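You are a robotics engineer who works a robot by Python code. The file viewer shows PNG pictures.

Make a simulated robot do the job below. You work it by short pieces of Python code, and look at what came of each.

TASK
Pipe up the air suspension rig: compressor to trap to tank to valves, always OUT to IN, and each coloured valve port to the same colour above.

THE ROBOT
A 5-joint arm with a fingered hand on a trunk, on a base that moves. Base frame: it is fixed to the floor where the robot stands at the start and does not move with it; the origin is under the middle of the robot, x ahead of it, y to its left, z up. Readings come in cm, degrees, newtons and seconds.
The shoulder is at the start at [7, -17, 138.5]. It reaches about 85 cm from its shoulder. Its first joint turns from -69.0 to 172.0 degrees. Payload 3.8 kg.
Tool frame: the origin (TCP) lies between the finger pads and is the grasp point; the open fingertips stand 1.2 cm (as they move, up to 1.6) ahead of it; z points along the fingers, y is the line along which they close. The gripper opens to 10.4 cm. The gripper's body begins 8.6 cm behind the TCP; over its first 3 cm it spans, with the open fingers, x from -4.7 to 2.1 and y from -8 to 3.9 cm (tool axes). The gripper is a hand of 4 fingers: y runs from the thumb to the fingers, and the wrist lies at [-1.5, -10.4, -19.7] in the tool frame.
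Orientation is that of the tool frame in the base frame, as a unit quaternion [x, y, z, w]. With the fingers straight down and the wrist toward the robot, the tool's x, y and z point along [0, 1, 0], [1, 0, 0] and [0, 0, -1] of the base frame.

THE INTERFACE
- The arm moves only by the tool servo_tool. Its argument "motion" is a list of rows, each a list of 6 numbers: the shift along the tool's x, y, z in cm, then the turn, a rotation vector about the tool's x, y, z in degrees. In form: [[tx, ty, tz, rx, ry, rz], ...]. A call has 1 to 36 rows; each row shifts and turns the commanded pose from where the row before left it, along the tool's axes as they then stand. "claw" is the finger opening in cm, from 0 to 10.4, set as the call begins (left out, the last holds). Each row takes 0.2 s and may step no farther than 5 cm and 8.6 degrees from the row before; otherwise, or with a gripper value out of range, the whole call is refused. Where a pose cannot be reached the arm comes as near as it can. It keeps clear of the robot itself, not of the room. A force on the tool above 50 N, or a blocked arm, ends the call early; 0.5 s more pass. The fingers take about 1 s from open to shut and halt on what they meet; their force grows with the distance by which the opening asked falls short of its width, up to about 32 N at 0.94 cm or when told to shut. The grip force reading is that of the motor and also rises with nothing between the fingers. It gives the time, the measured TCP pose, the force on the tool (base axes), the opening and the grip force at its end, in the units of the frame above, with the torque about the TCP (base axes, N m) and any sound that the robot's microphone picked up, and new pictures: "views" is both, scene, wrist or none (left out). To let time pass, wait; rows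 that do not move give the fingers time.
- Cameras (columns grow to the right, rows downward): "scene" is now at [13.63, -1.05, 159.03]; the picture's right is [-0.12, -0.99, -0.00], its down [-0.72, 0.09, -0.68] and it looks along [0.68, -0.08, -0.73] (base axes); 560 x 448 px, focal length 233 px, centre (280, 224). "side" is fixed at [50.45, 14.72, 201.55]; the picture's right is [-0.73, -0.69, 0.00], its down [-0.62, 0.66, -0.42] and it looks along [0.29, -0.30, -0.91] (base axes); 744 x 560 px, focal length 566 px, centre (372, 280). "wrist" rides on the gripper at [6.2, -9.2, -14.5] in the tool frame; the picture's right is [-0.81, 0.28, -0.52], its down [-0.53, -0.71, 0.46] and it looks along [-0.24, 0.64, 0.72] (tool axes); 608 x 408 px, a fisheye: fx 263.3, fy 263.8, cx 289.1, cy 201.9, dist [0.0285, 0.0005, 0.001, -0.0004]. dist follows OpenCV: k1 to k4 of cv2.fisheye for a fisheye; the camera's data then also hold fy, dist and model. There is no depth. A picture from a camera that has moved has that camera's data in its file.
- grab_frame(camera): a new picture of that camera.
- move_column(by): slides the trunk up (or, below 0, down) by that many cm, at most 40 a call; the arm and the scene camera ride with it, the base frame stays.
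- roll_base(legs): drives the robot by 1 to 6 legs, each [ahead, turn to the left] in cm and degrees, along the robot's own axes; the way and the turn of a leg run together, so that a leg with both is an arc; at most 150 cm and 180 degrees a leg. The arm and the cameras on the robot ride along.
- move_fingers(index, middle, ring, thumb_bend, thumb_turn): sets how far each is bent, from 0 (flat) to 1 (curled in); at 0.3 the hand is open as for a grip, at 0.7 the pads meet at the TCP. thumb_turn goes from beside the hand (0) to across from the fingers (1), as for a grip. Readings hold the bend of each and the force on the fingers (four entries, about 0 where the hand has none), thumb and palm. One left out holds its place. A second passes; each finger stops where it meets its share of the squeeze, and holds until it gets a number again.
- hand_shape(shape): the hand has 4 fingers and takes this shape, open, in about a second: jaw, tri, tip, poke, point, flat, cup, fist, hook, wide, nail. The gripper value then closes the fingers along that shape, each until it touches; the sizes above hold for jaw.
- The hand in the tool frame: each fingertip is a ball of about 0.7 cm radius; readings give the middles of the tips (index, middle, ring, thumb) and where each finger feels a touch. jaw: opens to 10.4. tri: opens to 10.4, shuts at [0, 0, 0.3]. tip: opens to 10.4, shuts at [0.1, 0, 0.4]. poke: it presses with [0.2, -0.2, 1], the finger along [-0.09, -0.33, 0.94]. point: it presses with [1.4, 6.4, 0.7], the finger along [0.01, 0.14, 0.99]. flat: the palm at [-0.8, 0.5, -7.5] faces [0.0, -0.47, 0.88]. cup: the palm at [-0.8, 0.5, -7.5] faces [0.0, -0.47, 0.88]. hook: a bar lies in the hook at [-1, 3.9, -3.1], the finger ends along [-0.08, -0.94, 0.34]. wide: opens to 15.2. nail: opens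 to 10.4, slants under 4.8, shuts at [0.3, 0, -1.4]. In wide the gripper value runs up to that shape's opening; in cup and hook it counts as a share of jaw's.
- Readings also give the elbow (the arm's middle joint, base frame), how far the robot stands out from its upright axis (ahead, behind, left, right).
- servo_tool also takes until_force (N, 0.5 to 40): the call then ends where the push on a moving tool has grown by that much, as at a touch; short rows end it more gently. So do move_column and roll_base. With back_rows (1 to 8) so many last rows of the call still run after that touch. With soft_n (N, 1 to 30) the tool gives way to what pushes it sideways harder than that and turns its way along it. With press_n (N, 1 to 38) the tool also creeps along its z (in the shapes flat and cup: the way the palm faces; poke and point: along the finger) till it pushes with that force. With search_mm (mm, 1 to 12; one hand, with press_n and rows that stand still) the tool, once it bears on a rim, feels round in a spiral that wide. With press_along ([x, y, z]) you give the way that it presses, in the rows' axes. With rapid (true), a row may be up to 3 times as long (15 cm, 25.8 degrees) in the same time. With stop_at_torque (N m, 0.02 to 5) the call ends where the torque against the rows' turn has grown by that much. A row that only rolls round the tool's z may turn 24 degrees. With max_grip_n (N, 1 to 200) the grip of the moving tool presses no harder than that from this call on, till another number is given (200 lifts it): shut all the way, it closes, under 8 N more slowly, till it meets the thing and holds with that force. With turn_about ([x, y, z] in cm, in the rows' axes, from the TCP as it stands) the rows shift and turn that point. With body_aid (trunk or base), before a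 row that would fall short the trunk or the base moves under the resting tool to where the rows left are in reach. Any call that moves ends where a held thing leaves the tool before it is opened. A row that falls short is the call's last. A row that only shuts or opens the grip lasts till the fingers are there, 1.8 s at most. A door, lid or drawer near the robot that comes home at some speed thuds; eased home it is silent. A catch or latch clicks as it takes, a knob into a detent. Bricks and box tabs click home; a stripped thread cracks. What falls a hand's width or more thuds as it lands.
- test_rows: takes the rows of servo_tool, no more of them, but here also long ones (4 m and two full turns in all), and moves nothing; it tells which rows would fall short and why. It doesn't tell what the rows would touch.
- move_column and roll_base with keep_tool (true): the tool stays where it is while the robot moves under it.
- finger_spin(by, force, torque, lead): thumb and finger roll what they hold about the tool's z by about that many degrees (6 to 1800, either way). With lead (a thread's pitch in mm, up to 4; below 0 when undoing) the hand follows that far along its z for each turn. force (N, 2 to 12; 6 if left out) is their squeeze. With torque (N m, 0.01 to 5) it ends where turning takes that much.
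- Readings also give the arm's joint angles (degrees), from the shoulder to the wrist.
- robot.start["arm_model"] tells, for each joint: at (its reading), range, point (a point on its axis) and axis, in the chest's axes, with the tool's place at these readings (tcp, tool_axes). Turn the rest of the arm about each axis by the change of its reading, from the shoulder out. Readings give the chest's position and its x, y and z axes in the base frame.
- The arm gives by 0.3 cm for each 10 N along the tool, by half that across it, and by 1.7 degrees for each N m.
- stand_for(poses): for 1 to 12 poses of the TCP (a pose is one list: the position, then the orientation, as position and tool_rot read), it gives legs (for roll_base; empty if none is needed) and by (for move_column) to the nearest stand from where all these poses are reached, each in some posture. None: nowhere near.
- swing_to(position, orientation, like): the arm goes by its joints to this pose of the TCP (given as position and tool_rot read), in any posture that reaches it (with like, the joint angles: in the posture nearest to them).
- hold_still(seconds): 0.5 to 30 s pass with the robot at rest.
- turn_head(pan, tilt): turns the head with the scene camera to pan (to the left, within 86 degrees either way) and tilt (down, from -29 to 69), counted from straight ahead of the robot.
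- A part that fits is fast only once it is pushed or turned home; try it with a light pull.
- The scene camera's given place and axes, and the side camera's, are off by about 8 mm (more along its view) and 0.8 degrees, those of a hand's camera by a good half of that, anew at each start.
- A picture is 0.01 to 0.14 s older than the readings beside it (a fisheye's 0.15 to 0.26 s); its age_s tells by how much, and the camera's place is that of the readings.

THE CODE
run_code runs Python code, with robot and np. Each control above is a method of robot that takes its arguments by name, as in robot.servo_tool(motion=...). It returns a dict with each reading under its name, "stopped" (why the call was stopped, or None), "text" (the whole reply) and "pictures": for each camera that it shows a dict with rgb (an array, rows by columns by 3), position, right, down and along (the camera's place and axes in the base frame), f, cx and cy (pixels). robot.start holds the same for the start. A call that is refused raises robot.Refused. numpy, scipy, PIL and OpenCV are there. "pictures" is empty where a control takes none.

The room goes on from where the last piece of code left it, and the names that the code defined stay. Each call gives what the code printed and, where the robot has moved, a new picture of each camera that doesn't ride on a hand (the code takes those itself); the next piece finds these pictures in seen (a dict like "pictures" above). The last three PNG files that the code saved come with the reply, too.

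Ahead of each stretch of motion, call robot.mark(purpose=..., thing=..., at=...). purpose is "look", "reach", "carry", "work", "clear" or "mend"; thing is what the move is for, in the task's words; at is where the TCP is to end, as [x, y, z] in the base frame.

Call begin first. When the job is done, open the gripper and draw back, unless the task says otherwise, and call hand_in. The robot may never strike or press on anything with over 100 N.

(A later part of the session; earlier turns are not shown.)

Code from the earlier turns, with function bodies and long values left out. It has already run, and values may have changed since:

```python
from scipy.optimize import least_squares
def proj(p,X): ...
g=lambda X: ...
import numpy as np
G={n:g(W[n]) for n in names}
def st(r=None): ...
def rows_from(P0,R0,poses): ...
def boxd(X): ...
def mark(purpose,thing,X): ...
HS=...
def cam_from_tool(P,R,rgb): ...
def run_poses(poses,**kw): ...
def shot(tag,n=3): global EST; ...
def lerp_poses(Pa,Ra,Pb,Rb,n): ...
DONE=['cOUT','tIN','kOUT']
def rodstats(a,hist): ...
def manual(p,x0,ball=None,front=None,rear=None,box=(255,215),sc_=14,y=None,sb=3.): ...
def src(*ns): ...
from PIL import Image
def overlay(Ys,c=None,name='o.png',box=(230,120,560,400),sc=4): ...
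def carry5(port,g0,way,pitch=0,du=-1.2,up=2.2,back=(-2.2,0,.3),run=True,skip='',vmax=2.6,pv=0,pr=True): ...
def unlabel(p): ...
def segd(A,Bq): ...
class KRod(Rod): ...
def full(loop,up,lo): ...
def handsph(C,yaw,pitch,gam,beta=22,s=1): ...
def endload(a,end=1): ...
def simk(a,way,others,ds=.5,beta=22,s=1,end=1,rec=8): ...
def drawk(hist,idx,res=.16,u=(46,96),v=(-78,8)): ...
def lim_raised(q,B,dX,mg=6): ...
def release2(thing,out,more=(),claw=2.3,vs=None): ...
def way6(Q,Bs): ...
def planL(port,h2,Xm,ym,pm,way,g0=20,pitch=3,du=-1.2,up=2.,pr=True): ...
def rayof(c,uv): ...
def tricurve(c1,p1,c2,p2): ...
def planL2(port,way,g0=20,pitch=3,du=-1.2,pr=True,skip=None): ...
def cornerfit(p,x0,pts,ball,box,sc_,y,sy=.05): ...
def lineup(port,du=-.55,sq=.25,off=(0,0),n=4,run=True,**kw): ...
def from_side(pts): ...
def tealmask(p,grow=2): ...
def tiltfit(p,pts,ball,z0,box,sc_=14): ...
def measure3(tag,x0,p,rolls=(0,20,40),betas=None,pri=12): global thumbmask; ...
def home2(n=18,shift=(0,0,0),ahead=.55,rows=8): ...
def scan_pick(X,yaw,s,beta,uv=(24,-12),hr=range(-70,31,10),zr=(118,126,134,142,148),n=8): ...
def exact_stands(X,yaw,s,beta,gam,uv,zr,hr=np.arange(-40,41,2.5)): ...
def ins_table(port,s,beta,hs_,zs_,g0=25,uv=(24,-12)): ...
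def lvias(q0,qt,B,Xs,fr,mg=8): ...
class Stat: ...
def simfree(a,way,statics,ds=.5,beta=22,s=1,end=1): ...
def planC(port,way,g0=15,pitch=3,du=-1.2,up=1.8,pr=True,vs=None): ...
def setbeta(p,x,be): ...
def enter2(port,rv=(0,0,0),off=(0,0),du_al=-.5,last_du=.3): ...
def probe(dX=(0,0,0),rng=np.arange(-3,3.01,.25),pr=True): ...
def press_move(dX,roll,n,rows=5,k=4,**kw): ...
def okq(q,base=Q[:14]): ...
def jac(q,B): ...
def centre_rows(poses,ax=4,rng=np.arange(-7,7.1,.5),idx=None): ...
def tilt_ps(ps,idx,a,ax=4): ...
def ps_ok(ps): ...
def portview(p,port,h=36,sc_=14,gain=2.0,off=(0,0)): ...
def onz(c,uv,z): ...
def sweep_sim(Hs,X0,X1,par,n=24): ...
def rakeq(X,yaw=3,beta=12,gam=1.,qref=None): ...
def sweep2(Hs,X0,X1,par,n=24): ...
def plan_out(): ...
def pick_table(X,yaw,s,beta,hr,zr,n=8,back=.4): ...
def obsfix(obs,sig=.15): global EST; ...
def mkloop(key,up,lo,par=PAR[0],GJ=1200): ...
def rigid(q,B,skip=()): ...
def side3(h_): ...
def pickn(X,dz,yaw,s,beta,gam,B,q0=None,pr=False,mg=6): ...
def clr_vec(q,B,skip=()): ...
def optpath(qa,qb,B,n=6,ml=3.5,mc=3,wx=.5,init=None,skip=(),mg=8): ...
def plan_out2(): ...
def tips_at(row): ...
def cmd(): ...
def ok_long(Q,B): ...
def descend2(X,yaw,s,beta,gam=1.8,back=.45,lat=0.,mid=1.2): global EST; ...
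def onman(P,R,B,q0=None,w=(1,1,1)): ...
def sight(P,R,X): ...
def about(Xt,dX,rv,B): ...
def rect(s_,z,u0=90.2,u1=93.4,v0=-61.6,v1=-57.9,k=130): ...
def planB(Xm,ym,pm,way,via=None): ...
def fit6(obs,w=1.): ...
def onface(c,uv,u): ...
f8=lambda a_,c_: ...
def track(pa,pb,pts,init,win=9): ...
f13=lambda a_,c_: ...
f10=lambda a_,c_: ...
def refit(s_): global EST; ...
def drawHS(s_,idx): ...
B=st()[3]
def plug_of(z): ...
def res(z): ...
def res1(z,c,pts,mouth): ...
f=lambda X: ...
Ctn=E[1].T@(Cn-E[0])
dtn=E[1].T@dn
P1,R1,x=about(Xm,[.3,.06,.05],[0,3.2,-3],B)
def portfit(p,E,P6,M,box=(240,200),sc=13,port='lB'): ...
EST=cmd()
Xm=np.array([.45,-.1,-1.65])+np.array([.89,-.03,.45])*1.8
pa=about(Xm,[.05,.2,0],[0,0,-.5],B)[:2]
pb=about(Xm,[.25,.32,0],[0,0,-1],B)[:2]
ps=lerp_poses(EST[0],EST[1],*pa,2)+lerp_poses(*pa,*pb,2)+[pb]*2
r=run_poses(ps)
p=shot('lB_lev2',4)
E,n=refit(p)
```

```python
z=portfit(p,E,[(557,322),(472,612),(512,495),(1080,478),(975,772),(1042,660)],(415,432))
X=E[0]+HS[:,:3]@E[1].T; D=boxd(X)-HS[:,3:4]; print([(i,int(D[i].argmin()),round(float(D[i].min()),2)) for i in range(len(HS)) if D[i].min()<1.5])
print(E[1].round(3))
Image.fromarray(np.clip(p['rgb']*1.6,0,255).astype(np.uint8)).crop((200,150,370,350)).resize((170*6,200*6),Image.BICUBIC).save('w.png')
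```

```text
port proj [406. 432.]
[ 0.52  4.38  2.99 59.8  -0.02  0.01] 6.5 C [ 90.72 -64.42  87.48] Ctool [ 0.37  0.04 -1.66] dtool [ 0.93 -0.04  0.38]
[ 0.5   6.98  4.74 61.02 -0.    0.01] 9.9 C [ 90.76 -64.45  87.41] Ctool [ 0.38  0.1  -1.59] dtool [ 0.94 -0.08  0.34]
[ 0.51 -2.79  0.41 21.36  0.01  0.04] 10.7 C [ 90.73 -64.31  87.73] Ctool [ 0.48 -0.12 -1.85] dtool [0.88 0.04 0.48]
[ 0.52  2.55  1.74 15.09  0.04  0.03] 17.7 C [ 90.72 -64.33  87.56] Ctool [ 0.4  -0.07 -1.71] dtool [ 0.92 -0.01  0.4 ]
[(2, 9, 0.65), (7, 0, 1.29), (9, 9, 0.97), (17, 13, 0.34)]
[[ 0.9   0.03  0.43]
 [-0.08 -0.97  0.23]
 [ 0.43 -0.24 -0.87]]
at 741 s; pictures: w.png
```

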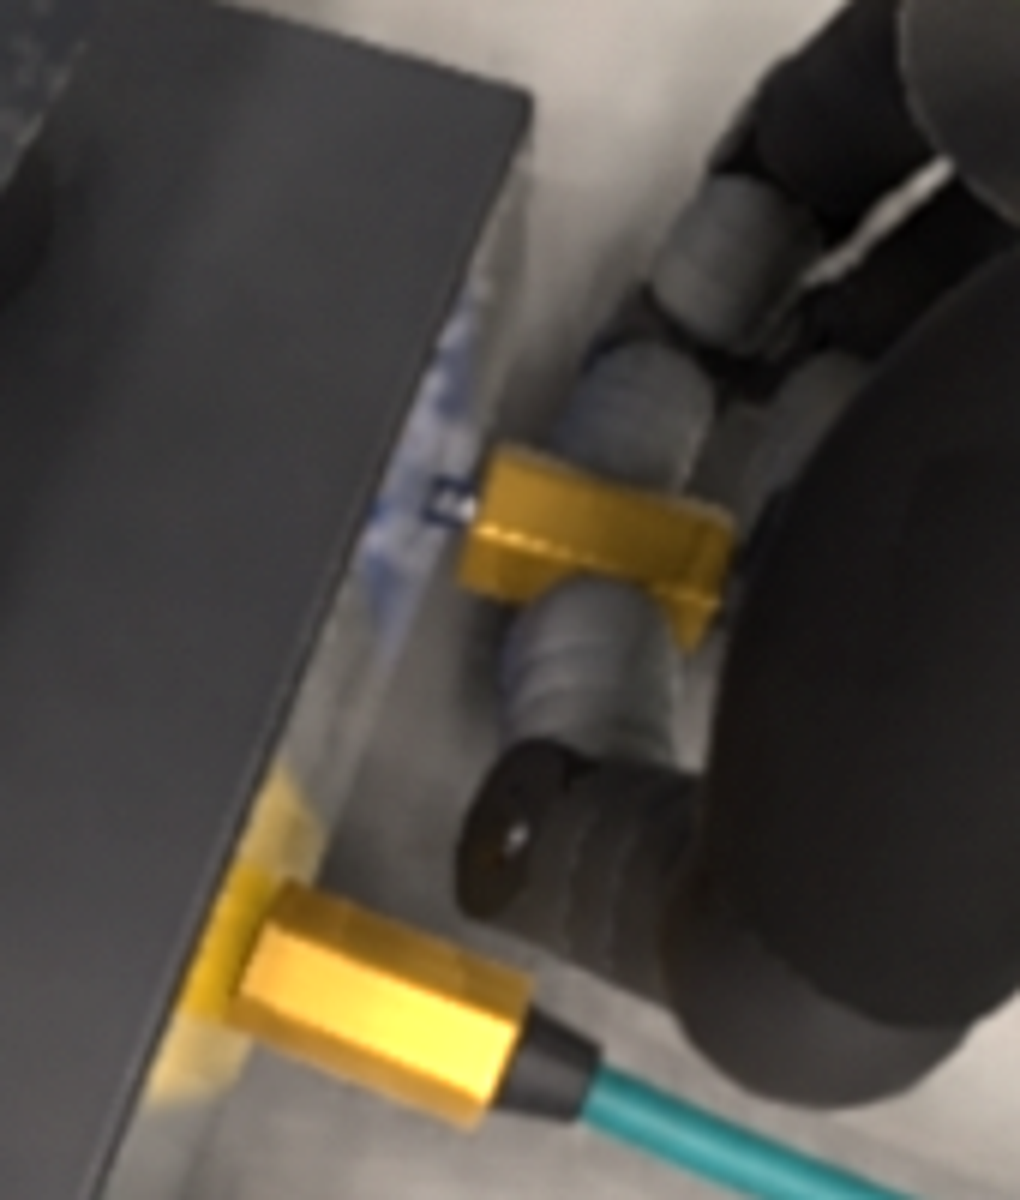

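```python
EST=cmd()
Xg=np.array([.25,.08,-1.5])
pa=about(Xg,[0,0,.30],[0,-1.5,1],B)[:2]
ps=lerp_poses(EST[0],EST[1],*pa,3)+[pa]*2
print(robot.test_rows(motion=rows_from(EST[0],EST[1],ps))['text'][:40])
r=run_poses(ps)
print(r['fingertips'],r['finger forces'],r['wrist_torque'],g(r['mean force']).round(1))
p=shot('lB_lev3',4)
Image.fromarray(np.clip(p['rgb']*2.0,0,255).astype(np.uint8)).crop((240,200,330,280)).resize((90*13,80*13),Image.BICUBIC).save('w2.png')
E,n=refit(p); print(E[0],n, E[0]-p['tool'][0],'C',(E[0]+E[1]@[.37,.08,-1.46]).round(2))
```

```text
cmd-EST [0.12 0.28 0.32] [-0.01 -0.51  0.57]
every row is in reach
fingertips at the 
t=742.4 stop=None P=[ 91.11 -64.1   86.  ] q=[ 52.3  24.8  36.9 -60.1  78.7] B=[ 23.92 -12.08  -4.47 123.18] F=[-7.6 -1.3 -4.8] w=0.75 gf=32.4 {'mean force': [-7.11, -3.03, -4.49], 'touch': [[0.45, 0.7, -1.4], None, None, [0.24, -0.6, -1.48]], "joints allow a turn about the tool's z of": [0.0, 0.0]}
   err [-0.09 -0.18 -0.51] [-0.09  0.62 -0.44]
[[0.38, 1.07, -1.39], [-0.85, -0.36, -5.81], [-2.49, -0.46, -6.47], [0.28, -1.11, -1.58]] [31.1, 0.0, 0.0, 0.0, 24.5, 0.0] [0.07, -0.03, -0.04] [-7.6 -1.5 -4.5]
[-0.02  0.16  0.04 -0.3   0.03  0.1   0.02] 9.2 [0.04 0.03 0.04 0.25 0.2  0.26 0.02]
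[-0.02  0.16  0.03 -0.18  0.08  0.1   0.02] 9.4 [0.04 0.03 0.04 0.19 0.18 0.24 0.01]
[ 91.09 -63.95  86.03] 9 [-0.02  0.16  0.03] C [ 90.77 -64.35  87.44]
at 742 s; pictures: scene, side, w2.png
```

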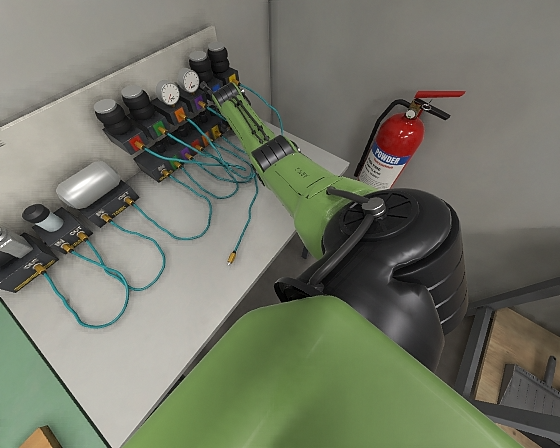

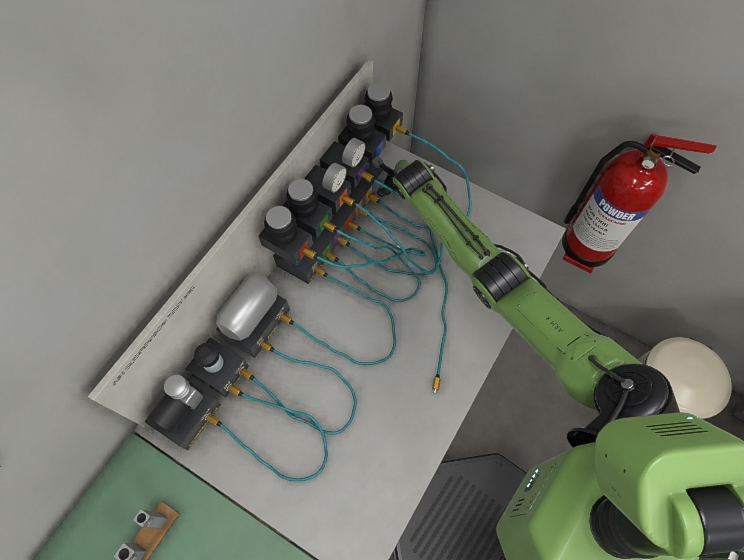

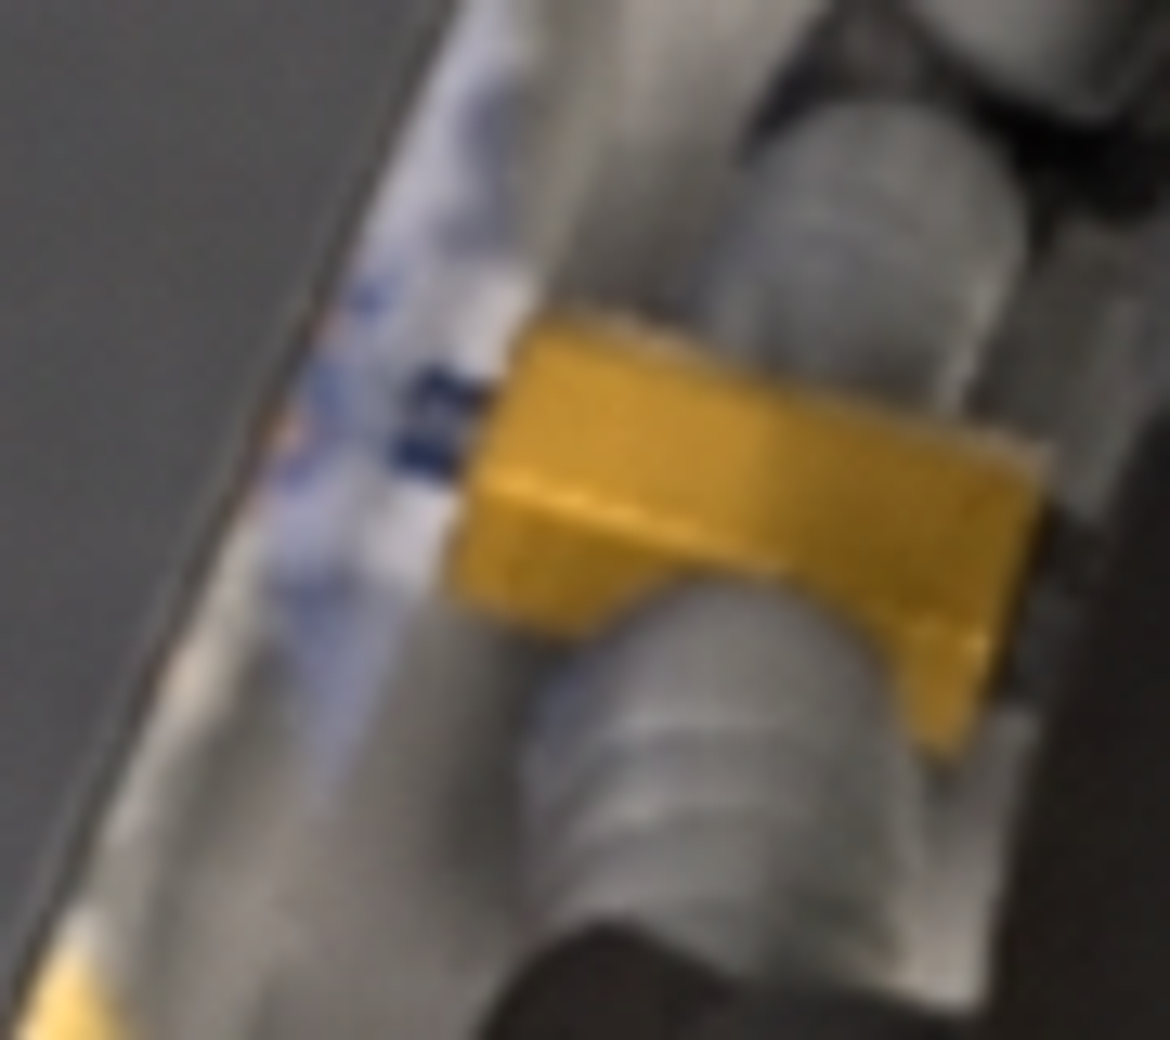

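```python
z=portfit(p,E,[(532,322),(443,588),(478,478),(1048,462),(945,762),(992,645)],(408,415))
X=E[0]+HS[:,:3]@E[1].T; D=boxd(X)-HS[:,3:4]; print([(i,int(D[i].argmin()),round(float(D[i].min()),2)) for i in range(len(HS)) if D[i].min()<1.5])
print(E[1].round(3))
```

```text
port proj [407. 426.]
[ 0.41  3.24  2.17 -3.94 -0.06  0.01] 4.0 C [ 90.84 -64.43  87.53] Ctool [ 0.47  0.14 -1.52] dtool [0.91 0.   0.41]
[ 0.4   1.88  2.39 19.56  0.02  0.05] 11.5 C [ 90.84 -64.36  87.61] Ctool [ 0.51  0.05 -1.57] dtool [0.9  0.   0.43]
[ 0.41  2.61  3.35 78.27  0.05  0.04] 11.8 C [ 90.83 -64.35  87.57] Ctool [ 0.48  0.05 -1.55] dtool [ 0.91 -0.01  0.42]
[(2, 9, 0.62), (7, 0, 1.44), (9, 9, 1.09), (17, 13, 0.84)]
[[ 0.89  0.05  0.45]
 [-0.05 -0.98  0.21]
 [ 0.45 -0.21 -0.87]]
at 742 s; pictures: none, as the robot has not moved
```

```python
EST=cmd()
pa=about(Xg,[.75,.10,.06],[0,0,0],B)[:2]
ps=lerp_poses(EST[0],EST[1],*pa,6)+[pa]*2
print(robot.test_rows(motion=rows_from(EST[0],EST[1],ps))['text'][:40])
r=run_poses(ps)
print(r['fingertips'],r['finger forces'],r['wrist_torque'],g(r['mean force']).round(1))
p=shot('lB_push',4)
Image.fromarray(np.clip(p['rgb']*2.0,0,255).astype(np.uint8)).crop((240,200,330,280)).resize((90*13,80*13),Image.BICUBIC).save('w2.png')
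E,n=refit(p); print(E[0],n, E[0]-p['tool'][0],'C',(E[0]+E[1]@[.37,.08,-1.46]).round(2))
```

```text
cmd-EST [0.15 0.19 0.47] [ 0.08 -0.57  0.46]
every row is in reach
fingertips at the 
t=744.1 stop=None P=[ 91.48 -64.09  86.08] q=[ 55.8  24.4  30.6 -57.4  77.9] B=[ 23.88 -12.19  -4.52 123.32] F=[-13.9  -3.2  -4.4] w=0.75 gf=32.1 {'mean force': [-13.35, -5.49, -4.36], 'touch': [[0.44, 0.69, -1.35], None, None, [0.12, -0.58, -1.61]], "joints allow a turn about the tool's z of": [0.0, 0.0], 'heard': 'snap'}
   err [-0.47 -0.3  -0.51] [-0.01  0.81 -0.44]
[[0.38, 1.07, -1.39], [-0.85, -0.36, -5.81], [-2.49, -0.46, -6.47], [0.32, -0.96, -1.69]] [30.8, 0.0, 0.1, 0.0, 25.5, 0.0] [0.09, -0.16, -0.11] [-14.2  -2.6  -4.4]
[ 0.13  0.22 -0.05 -0.47 -0.06  0.07  0.01] 5.1 [0.04 0.03 0.08 0.2  0.2  0.26 0.02]
[ 0.14  0.22 -0.1  -0.19 -0.02  0.11  0.  ] 3.7 [0.04 0.03 0.08 0.26 0.22 0.27 0.02]
[ 91.62 -63.87  85.98] 6 [ 0.14  0.22 -0.1 ] C [ 91.31 -64.31  87.39]
at 744 s; pictures: scene, side, w2.png
```

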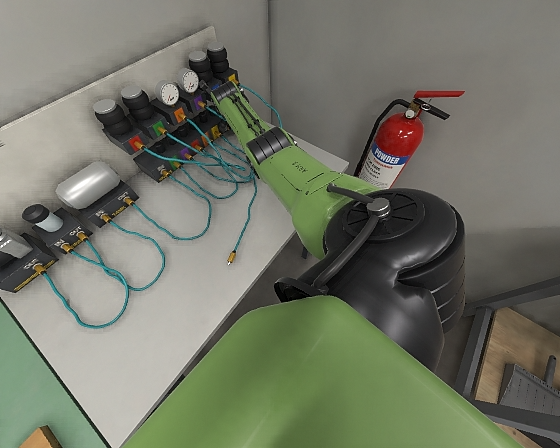

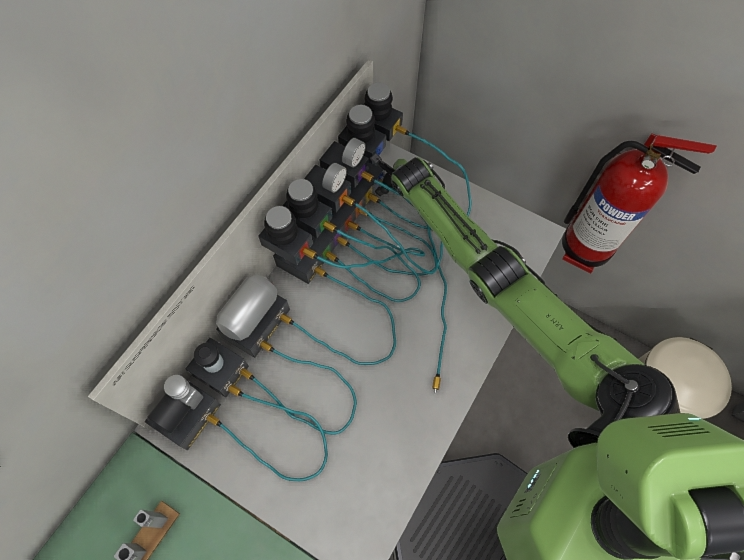

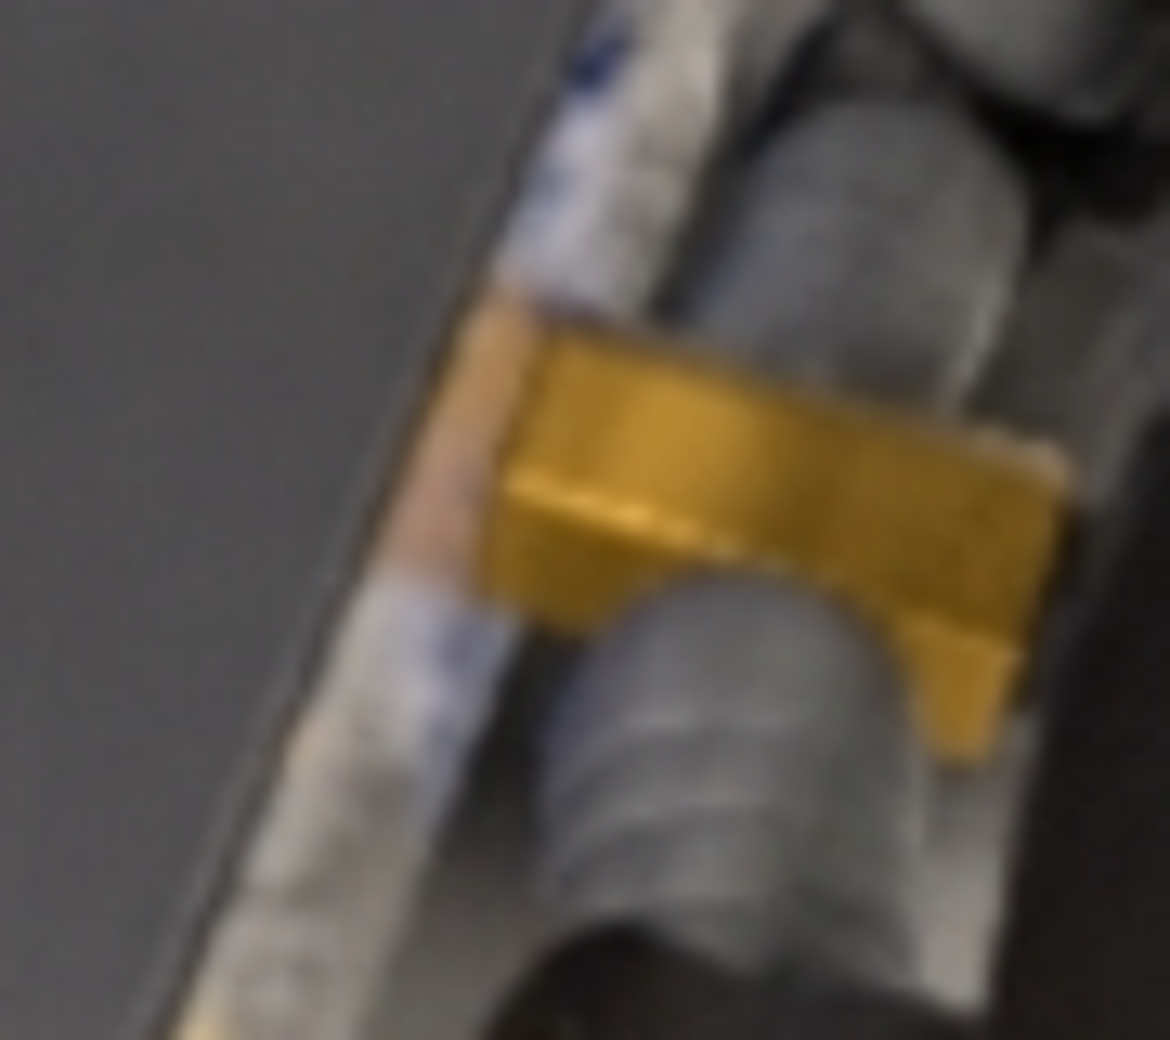

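```python
EST=cmd()
pa=about(Xg,[-.78,-.30,-.36],[0,0,0],B)[:2]
ps=lerp_poses(EST[0],EST[1],*pa,4)+[pa]*2
r=run_poses(ps)
print(r['fingertips'],r['finger forces'],r['wrist_torque'],g(r['mean force']).round(1))
p=shot('lB_pull',4)
Image.fromarray(np.clip(p['rgb']*2.0,0,255).astype(np.uint8)).crop((240,200,330,280)).resize((90*13,80*13),Image.BICUBIC).save('w2.png')
E,n=refit(p); print(E[0],n, E[0]-p['tool'][0],'C',(E[0]+E[1]@[.37,.08,-1.46]).round(2))
```

```text
cmd-EST [0.46 0.26 0.49] [-0.02 -0.72  0.47]
t=745.4 stop=None P=[ 91.41 -64.01  86.09] q=[ 53.1  24.7  35.4 -59.1  78.4] B=[ 24.07 -12.11  -4.42 123.21] F=[-0.9 -0.5 -2.7] w=0.74 gf=31.7 {'mean force': [-0.61, -1.17, -2.54], 'touch': [[0.4, 0.76, -1.4], None, None, [0.31, -0.59, -1.63]], "joints allow a turn about the tool's z of": [0.0, 0.0]}
   err [ 0.2   0.06 -0.11] [ 0.05  0.46 -0.32]
[[0.38, 1.07, -1.39], [-0.85, -0.36, -5.81], [-2.49, -0.46, -6.47], [0.33, -1.05, -1.72]] [28.1, 0.0, 0.1, 0.1, 24.5, 0.1] [0.03, 0.01, -0.03] [-0.8 -1.  -2.5]
[ 0.03  0.14  0.03 -0.14  0.14  0.09 -0.01] 4.3 [0.04 0.03 0.05 0.27 0.21 0.27 0.02]
[ 0.03  0.14  0.03 -0.16  0.1   0.12 -0.01] 4.4 [0.04 0.03 0.05 0.2  0.19 0.26 0.01]
[ 91.44 -63.87  86.12] 7 [0.03 0.14 0.03] C [ 91.11 -64.29  87.53]
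at 745 s; pictures: scene, side, w2.png
```

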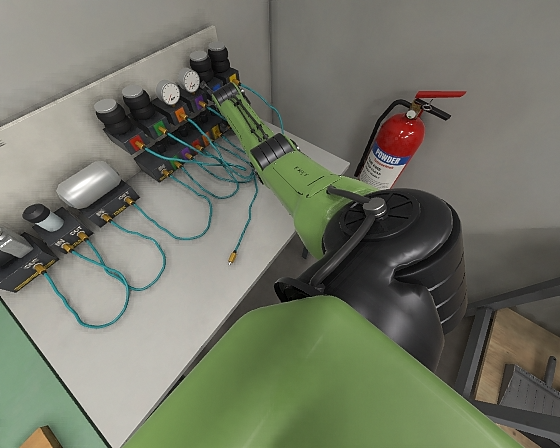

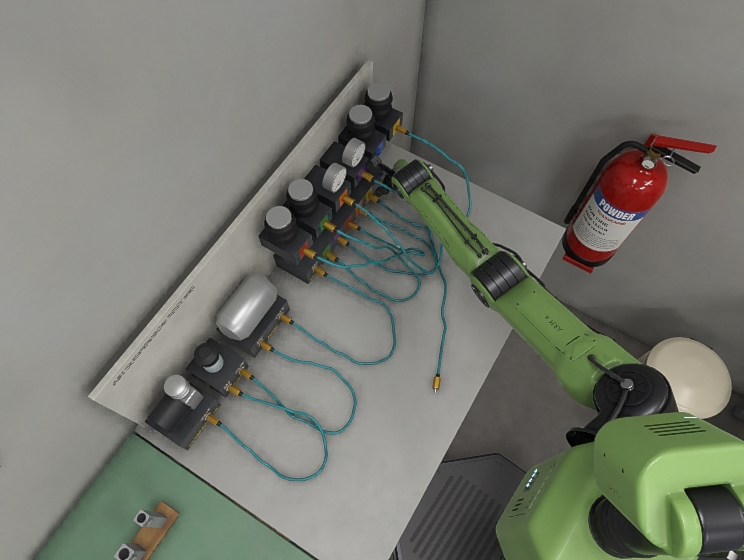

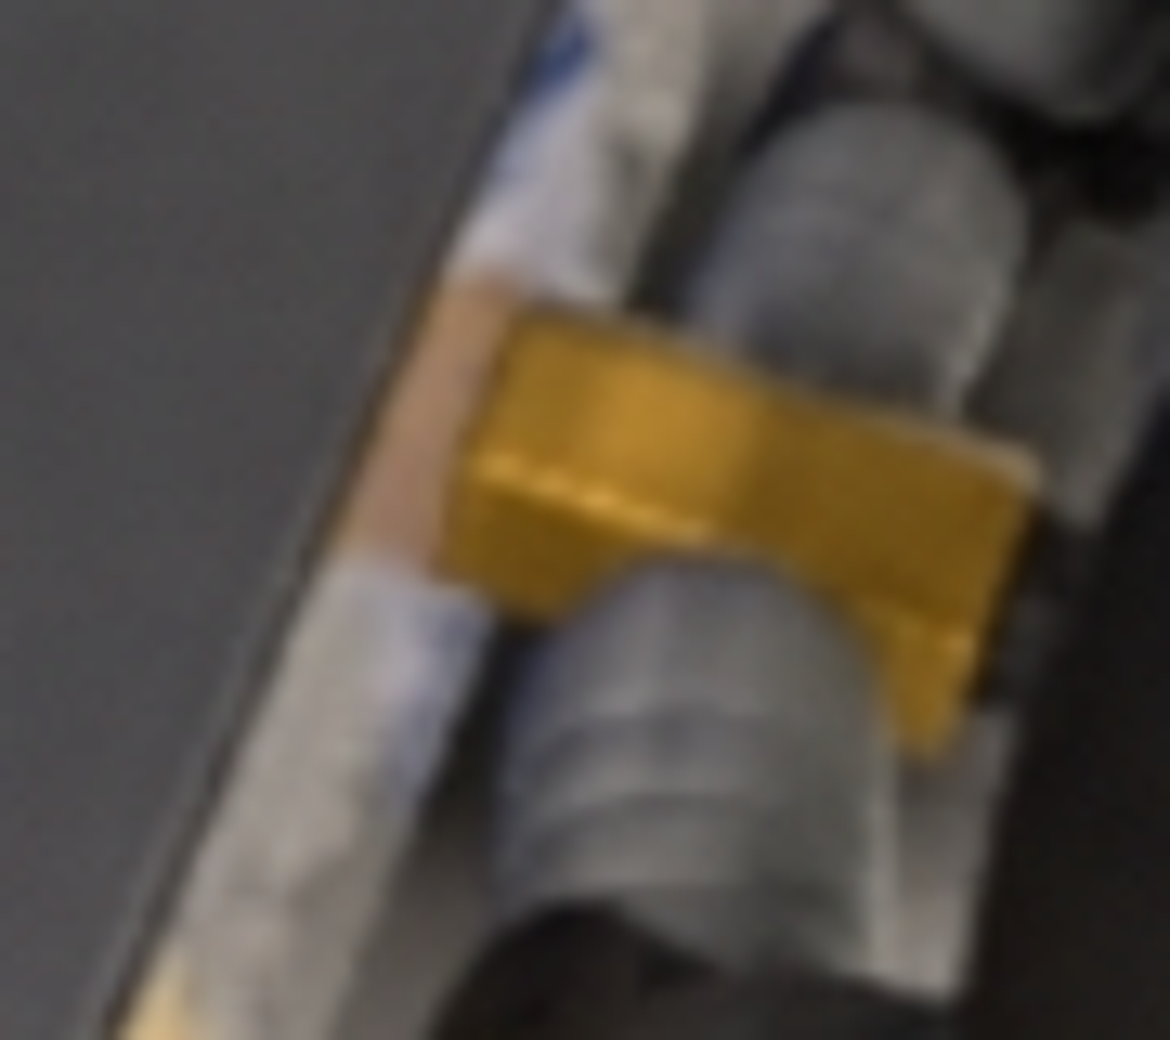

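```python
EST=cmd()
pa=about(Xg,[-.24,-.08,-.1],[0,0,0],B)[:2]
ps=lerp_poses(EST[0],EST[1],*pa,2)+[pa]*2
r=run_poses(ps)
print(r['fingertips'],r['finger forces'],r['wrist_torque'],g(r['mean force']).round(1))
p=shot('lB_pull2',4)
Image.fromarray(np.clip(p['rgb']*2.0,0,255).astype(np.uint8)).crop((240,200,330,280)).resize((90*13,80*13),Image.BICUBIC).save('w2.png')
E,n=refit(p); print(E[0],n, E[0]-p['tool'][0],'C',(E[0]+E[1]@[.37,.08,-1.46]).round(2))
```

```text
cmd-EST [-0.09 -0.06  0.11] [-0.01 -0.27  0.21]
t=746.3 stop=None P=[ 91.35 -64.11  86.02] q=[ 52.3  24.8  36.9 -59.3  78.6] B=[ 24.22 -12.08  -4.45 123.27] F=[ 5.4  0.4 -1.4] w=0.69 gf=31.6 {'mean force': [4.4, 0.91, -0.74], 'touch': [[0.45, 0.7, -1.33], None, None, [0.41, -0.69, -1.51]], "joints allow a turn about the tool's z of": [0.0, 0.0]}
   err [ 0.34  0.06 -0.12] [-0.17  0.14 -0.23]
[[0.35, 0.98, -1.41], [-0.85, -0.36, -5.81], [-2.49, -0.46, -6.47], [0.46, -1.12, -1.58]] [26.3, 0.1, 0.1, 0.0, 25.2, 0.0] [-0.01, 0.09, 0.03] [ 4.5 -0.  -0.7]
[ 0.02  0.16  0.07 -0.06  0.16  0.17  0.01] 7.3 [0.04 0.03 0.04 0.2  0.19 0.25 0.01]
[ 0.02  0.17  0.07 -0.13  0.19  0.15 -0.  ] 6.3 [0.04 0.03 0.04 0.21 0.19 0.25 0.02]
[ 91.36 -63.94  86.09] 7 [0.02 0.17 0.07] C [ 91.04 -64.34  87.51]
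at 746 s; pictures: scene, side, w2.png
```

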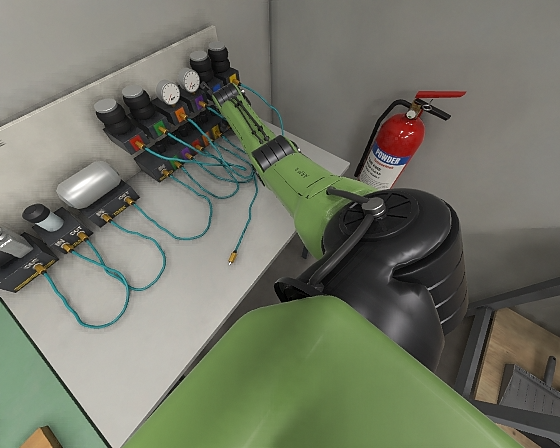

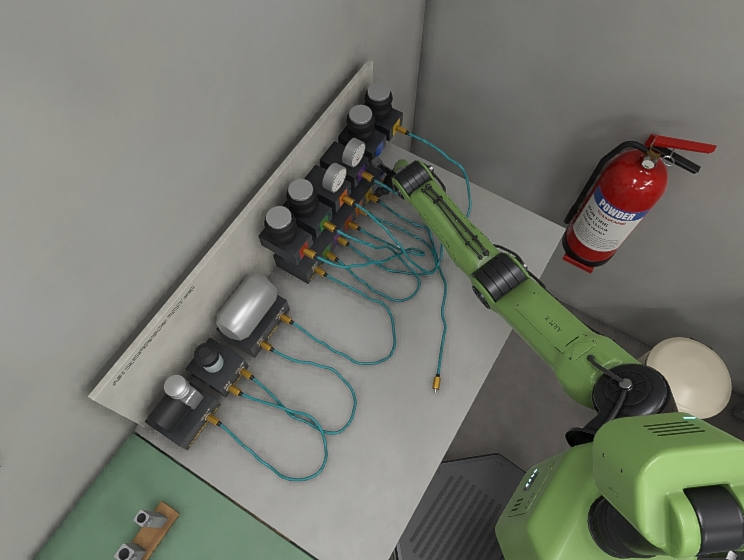

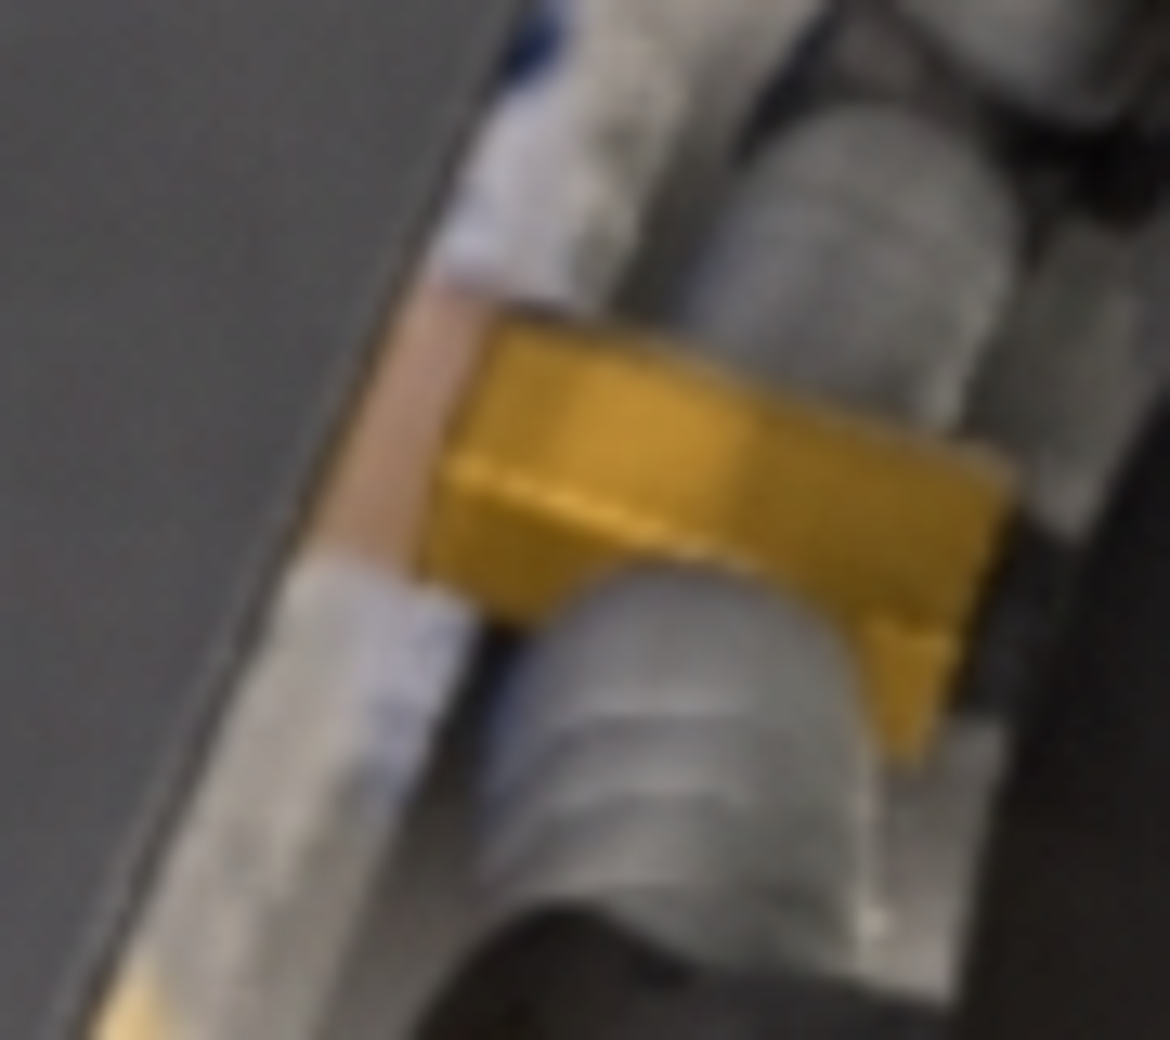

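```python
DONE.append('lB')
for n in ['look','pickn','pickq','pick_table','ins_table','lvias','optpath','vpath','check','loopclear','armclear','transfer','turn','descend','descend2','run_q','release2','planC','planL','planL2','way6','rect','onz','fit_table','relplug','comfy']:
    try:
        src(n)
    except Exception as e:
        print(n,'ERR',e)
```

```text
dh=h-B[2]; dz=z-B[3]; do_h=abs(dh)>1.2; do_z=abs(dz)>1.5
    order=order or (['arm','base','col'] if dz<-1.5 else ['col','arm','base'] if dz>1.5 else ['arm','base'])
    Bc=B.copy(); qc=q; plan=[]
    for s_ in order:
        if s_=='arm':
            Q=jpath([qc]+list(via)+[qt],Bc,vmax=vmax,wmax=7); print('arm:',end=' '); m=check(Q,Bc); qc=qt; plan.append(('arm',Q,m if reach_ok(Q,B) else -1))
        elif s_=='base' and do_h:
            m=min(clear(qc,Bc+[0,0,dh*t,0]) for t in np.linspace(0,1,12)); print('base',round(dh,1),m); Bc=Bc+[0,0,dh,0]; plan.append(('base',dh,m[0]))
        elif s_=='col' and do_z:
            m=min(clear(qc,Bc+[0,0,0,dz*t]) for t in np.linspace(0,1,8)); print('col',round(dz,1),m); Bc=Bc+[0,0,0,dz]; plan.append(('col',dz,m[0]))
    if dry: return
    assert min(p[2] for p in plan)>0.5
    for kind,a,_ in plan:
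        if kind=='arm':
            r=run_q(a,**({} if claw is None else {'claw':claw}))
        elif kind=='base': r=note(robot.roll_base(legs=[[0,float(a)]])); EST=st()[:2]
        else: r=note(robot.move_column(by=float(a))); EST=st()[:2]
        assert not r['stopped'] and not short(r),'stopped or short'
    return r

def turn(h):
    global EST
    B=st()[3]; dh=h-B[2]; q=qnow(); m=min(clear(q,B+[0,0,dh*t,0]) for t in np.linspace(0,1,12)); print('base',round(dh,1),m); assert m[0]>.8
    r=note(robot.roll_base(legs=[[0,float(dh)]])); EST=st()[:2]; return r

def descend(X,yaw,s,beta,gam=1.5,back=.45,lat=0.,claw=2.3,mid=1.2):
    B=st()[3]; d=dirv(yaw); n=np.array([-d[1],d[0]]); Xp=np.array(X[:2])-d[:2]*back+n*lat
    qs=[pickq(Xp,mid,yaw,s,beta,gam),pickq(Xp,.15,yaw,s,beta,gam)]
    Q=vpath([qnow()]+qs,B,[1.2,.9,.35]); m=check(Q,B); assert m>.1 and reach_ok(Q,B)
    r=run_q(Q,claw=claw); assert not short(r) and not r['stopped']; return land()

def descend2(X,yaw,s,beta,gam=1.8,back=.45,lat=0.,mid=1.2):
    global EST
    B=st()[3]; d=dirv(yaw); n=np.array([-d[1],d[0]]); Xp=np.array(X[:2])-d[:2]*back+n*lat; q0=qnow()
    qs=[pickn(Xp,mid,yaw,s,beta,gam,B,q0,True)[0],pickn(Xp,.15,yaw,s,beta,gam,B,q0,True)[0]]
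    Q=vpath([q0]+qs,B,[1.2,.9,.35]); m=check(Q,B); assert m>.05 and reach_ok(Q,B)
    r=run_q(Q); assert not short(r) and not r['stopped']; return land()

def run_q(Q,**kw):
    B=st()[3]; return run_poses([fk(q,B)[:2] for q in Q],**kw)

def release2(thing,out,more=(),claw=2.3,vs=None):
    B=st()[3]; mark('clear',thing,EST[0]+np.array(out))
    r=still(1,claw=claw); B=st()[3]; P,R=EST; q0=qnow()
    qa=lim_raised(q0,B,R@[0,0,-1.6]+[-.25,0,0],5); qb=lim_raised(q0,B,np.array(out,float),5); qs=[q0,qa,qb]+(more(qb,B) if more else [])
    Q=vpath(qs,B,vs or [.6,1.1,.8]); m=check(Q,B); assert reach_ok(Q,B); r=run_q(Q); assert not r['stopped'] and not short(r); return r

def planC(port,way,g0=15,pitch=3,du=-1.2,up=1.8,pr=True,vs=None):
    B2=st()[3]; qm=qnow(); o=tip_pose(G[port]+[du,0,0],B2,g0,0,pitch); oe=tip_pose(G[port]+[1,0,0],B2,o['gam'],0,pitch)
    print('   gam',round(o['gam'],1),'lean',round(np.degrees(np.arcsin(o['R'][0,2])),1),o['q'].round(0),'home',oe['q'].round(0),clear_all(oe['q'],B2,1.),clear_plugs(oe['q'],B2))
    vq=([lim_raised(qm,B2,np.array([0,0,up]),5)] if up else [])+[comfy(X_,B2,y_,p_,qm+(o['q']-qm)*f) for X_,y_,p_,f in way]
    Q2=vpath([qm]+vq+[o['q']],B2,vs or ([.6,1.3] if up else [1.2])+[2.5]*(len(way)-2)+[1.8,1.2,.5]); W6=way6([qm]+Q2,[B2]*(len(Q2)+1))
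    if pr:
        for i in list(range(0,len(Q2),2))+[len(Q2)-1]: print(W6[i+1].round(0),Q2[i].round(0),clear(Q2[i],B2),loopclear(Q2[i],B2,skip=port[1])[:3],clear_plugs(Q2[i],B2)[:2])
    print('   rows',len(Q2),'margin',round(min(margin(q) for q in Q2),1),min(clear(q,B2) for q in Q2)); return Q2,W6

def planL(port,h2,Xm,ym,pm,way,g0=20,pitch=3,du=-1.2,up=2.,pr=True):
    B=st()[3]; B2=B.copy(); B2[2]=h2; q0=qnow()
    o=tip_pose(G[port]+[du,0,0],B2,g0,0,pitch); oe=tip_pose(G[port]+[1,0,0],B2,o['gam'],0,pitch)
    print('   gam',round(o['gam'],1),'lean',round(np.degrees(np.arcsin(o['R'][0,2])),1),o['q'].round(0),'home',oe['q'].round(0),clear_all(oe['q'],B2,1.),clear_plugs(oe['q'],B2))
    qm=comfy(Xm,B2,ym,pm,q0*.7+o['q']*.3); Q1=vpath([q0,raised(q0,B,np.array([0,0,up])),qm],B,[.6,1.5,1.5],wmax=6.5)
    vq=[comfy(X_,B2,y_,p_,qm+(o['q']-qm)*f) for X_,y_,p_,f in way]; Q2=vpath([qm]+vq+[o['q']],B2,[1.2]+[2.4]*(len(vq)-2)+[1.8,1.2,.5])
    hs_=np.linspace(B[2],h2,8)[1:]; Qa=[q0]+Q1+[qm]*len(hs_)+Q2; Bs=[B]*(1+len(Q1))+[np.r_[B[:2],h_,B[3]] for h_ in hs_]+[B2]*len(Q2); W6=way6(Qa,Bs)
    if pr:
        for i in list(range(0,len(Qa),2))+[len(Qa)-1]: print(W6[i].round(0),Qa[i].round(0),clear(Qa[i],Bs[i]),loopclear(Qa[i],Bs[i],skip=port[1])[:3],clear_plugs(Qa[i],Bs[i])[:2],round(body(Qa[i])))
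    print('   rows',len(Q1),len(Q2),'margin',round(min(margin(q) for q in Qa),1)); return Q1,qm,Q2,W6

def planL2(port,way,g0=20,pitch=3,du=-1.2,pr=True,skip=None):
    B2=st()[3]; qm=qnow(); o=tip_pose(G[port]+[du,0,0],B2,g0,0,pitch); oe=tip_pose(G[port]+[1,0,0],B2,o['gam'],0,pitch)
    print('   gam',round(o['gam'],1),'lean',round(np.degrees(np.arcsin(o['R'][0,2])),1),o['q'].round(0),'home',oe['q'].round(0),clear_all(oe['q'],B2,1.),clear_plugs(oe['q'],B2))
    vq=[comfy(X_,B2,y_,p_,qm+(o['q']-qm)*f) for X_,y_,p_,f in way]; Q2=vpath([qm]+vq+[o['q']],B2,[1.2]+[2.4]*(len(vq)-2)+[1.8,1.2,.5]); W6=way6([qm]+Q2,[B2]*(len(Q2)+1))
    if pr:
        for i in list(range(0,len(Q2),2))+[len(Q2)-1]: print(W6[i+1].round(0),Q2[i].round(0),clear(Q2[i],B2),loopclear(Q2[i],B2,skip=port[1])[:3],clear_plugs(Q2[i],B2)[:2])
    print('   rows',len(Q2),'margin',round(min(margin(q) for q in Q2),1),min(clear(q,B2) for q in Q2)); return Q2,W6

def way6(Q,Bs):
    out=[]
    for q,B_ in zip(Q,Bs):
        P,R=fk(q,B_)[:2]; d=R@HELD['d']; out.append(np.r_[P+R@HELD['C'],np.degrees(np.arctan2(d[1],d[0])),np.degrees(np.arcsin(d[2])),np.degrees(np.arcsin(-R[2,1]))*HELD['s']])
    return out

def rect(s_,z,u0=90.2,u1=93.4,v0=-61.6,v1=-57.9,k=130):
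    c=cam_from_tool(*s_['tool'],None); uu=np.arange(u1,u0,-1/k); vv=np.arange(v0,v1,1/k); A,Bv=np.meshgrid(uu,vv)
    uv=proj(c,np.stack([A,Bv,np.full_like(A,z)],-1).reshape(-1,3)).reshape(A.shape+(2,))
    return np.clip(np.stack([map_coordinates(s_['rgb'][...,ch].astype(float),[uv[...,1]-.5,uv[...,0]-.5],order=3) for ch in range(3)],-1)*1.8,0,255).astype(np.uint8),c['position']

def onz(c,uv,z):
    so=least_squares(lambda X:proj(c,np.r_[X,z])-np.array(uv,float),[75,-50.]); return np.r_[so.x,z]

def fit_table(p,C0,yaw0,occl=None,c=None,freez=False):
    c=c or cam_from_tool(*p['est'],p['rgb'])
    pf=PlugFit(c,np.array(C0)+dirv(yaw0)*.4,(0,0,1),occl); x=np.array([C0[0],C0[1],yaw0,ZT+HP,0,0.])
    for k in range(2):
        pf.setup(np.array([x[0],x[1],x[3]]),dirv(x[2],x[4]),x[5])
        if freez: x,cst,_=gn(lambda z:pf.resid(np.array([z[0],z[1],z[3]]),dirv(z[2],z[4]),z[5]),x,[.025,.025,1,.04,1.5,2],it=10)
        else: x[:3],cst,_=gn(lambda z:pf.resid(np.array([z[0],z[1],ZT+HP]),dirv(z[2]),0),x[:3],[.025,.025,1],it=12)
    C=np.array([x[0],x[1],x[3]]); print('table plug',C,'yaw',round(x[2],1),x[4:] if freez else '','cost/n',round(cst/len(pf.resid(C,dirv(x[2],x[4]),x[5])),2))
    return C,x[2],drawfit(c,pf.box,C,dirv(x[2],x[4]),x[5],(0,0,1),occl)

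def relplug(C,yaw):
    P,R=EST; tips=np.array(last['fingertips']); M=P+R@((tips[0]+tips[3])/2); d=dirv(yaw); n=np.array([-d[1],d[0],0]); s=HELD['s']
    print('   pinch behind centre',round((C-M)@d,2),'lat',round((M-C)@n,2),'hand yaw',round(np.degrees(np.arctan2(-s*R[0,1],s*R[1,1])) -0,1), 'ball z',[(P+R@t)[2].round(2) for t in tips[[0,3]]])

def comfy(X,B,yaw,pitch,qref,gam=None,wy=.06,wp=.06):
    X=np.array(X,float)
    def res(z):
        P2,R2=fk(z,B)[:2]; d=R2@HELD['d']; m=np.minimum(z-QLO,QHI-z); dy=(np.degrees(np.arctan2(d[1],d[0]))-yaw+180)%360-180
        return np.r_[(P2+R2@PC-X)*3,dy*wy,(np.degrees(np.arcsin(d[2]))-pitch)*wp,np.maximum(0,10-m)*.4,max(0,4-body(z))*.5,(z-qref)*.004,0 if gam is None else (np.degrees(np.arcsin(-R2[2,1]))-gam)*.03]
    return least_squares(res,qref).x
at 746 s; pictures: none, as the robot has not moved
```

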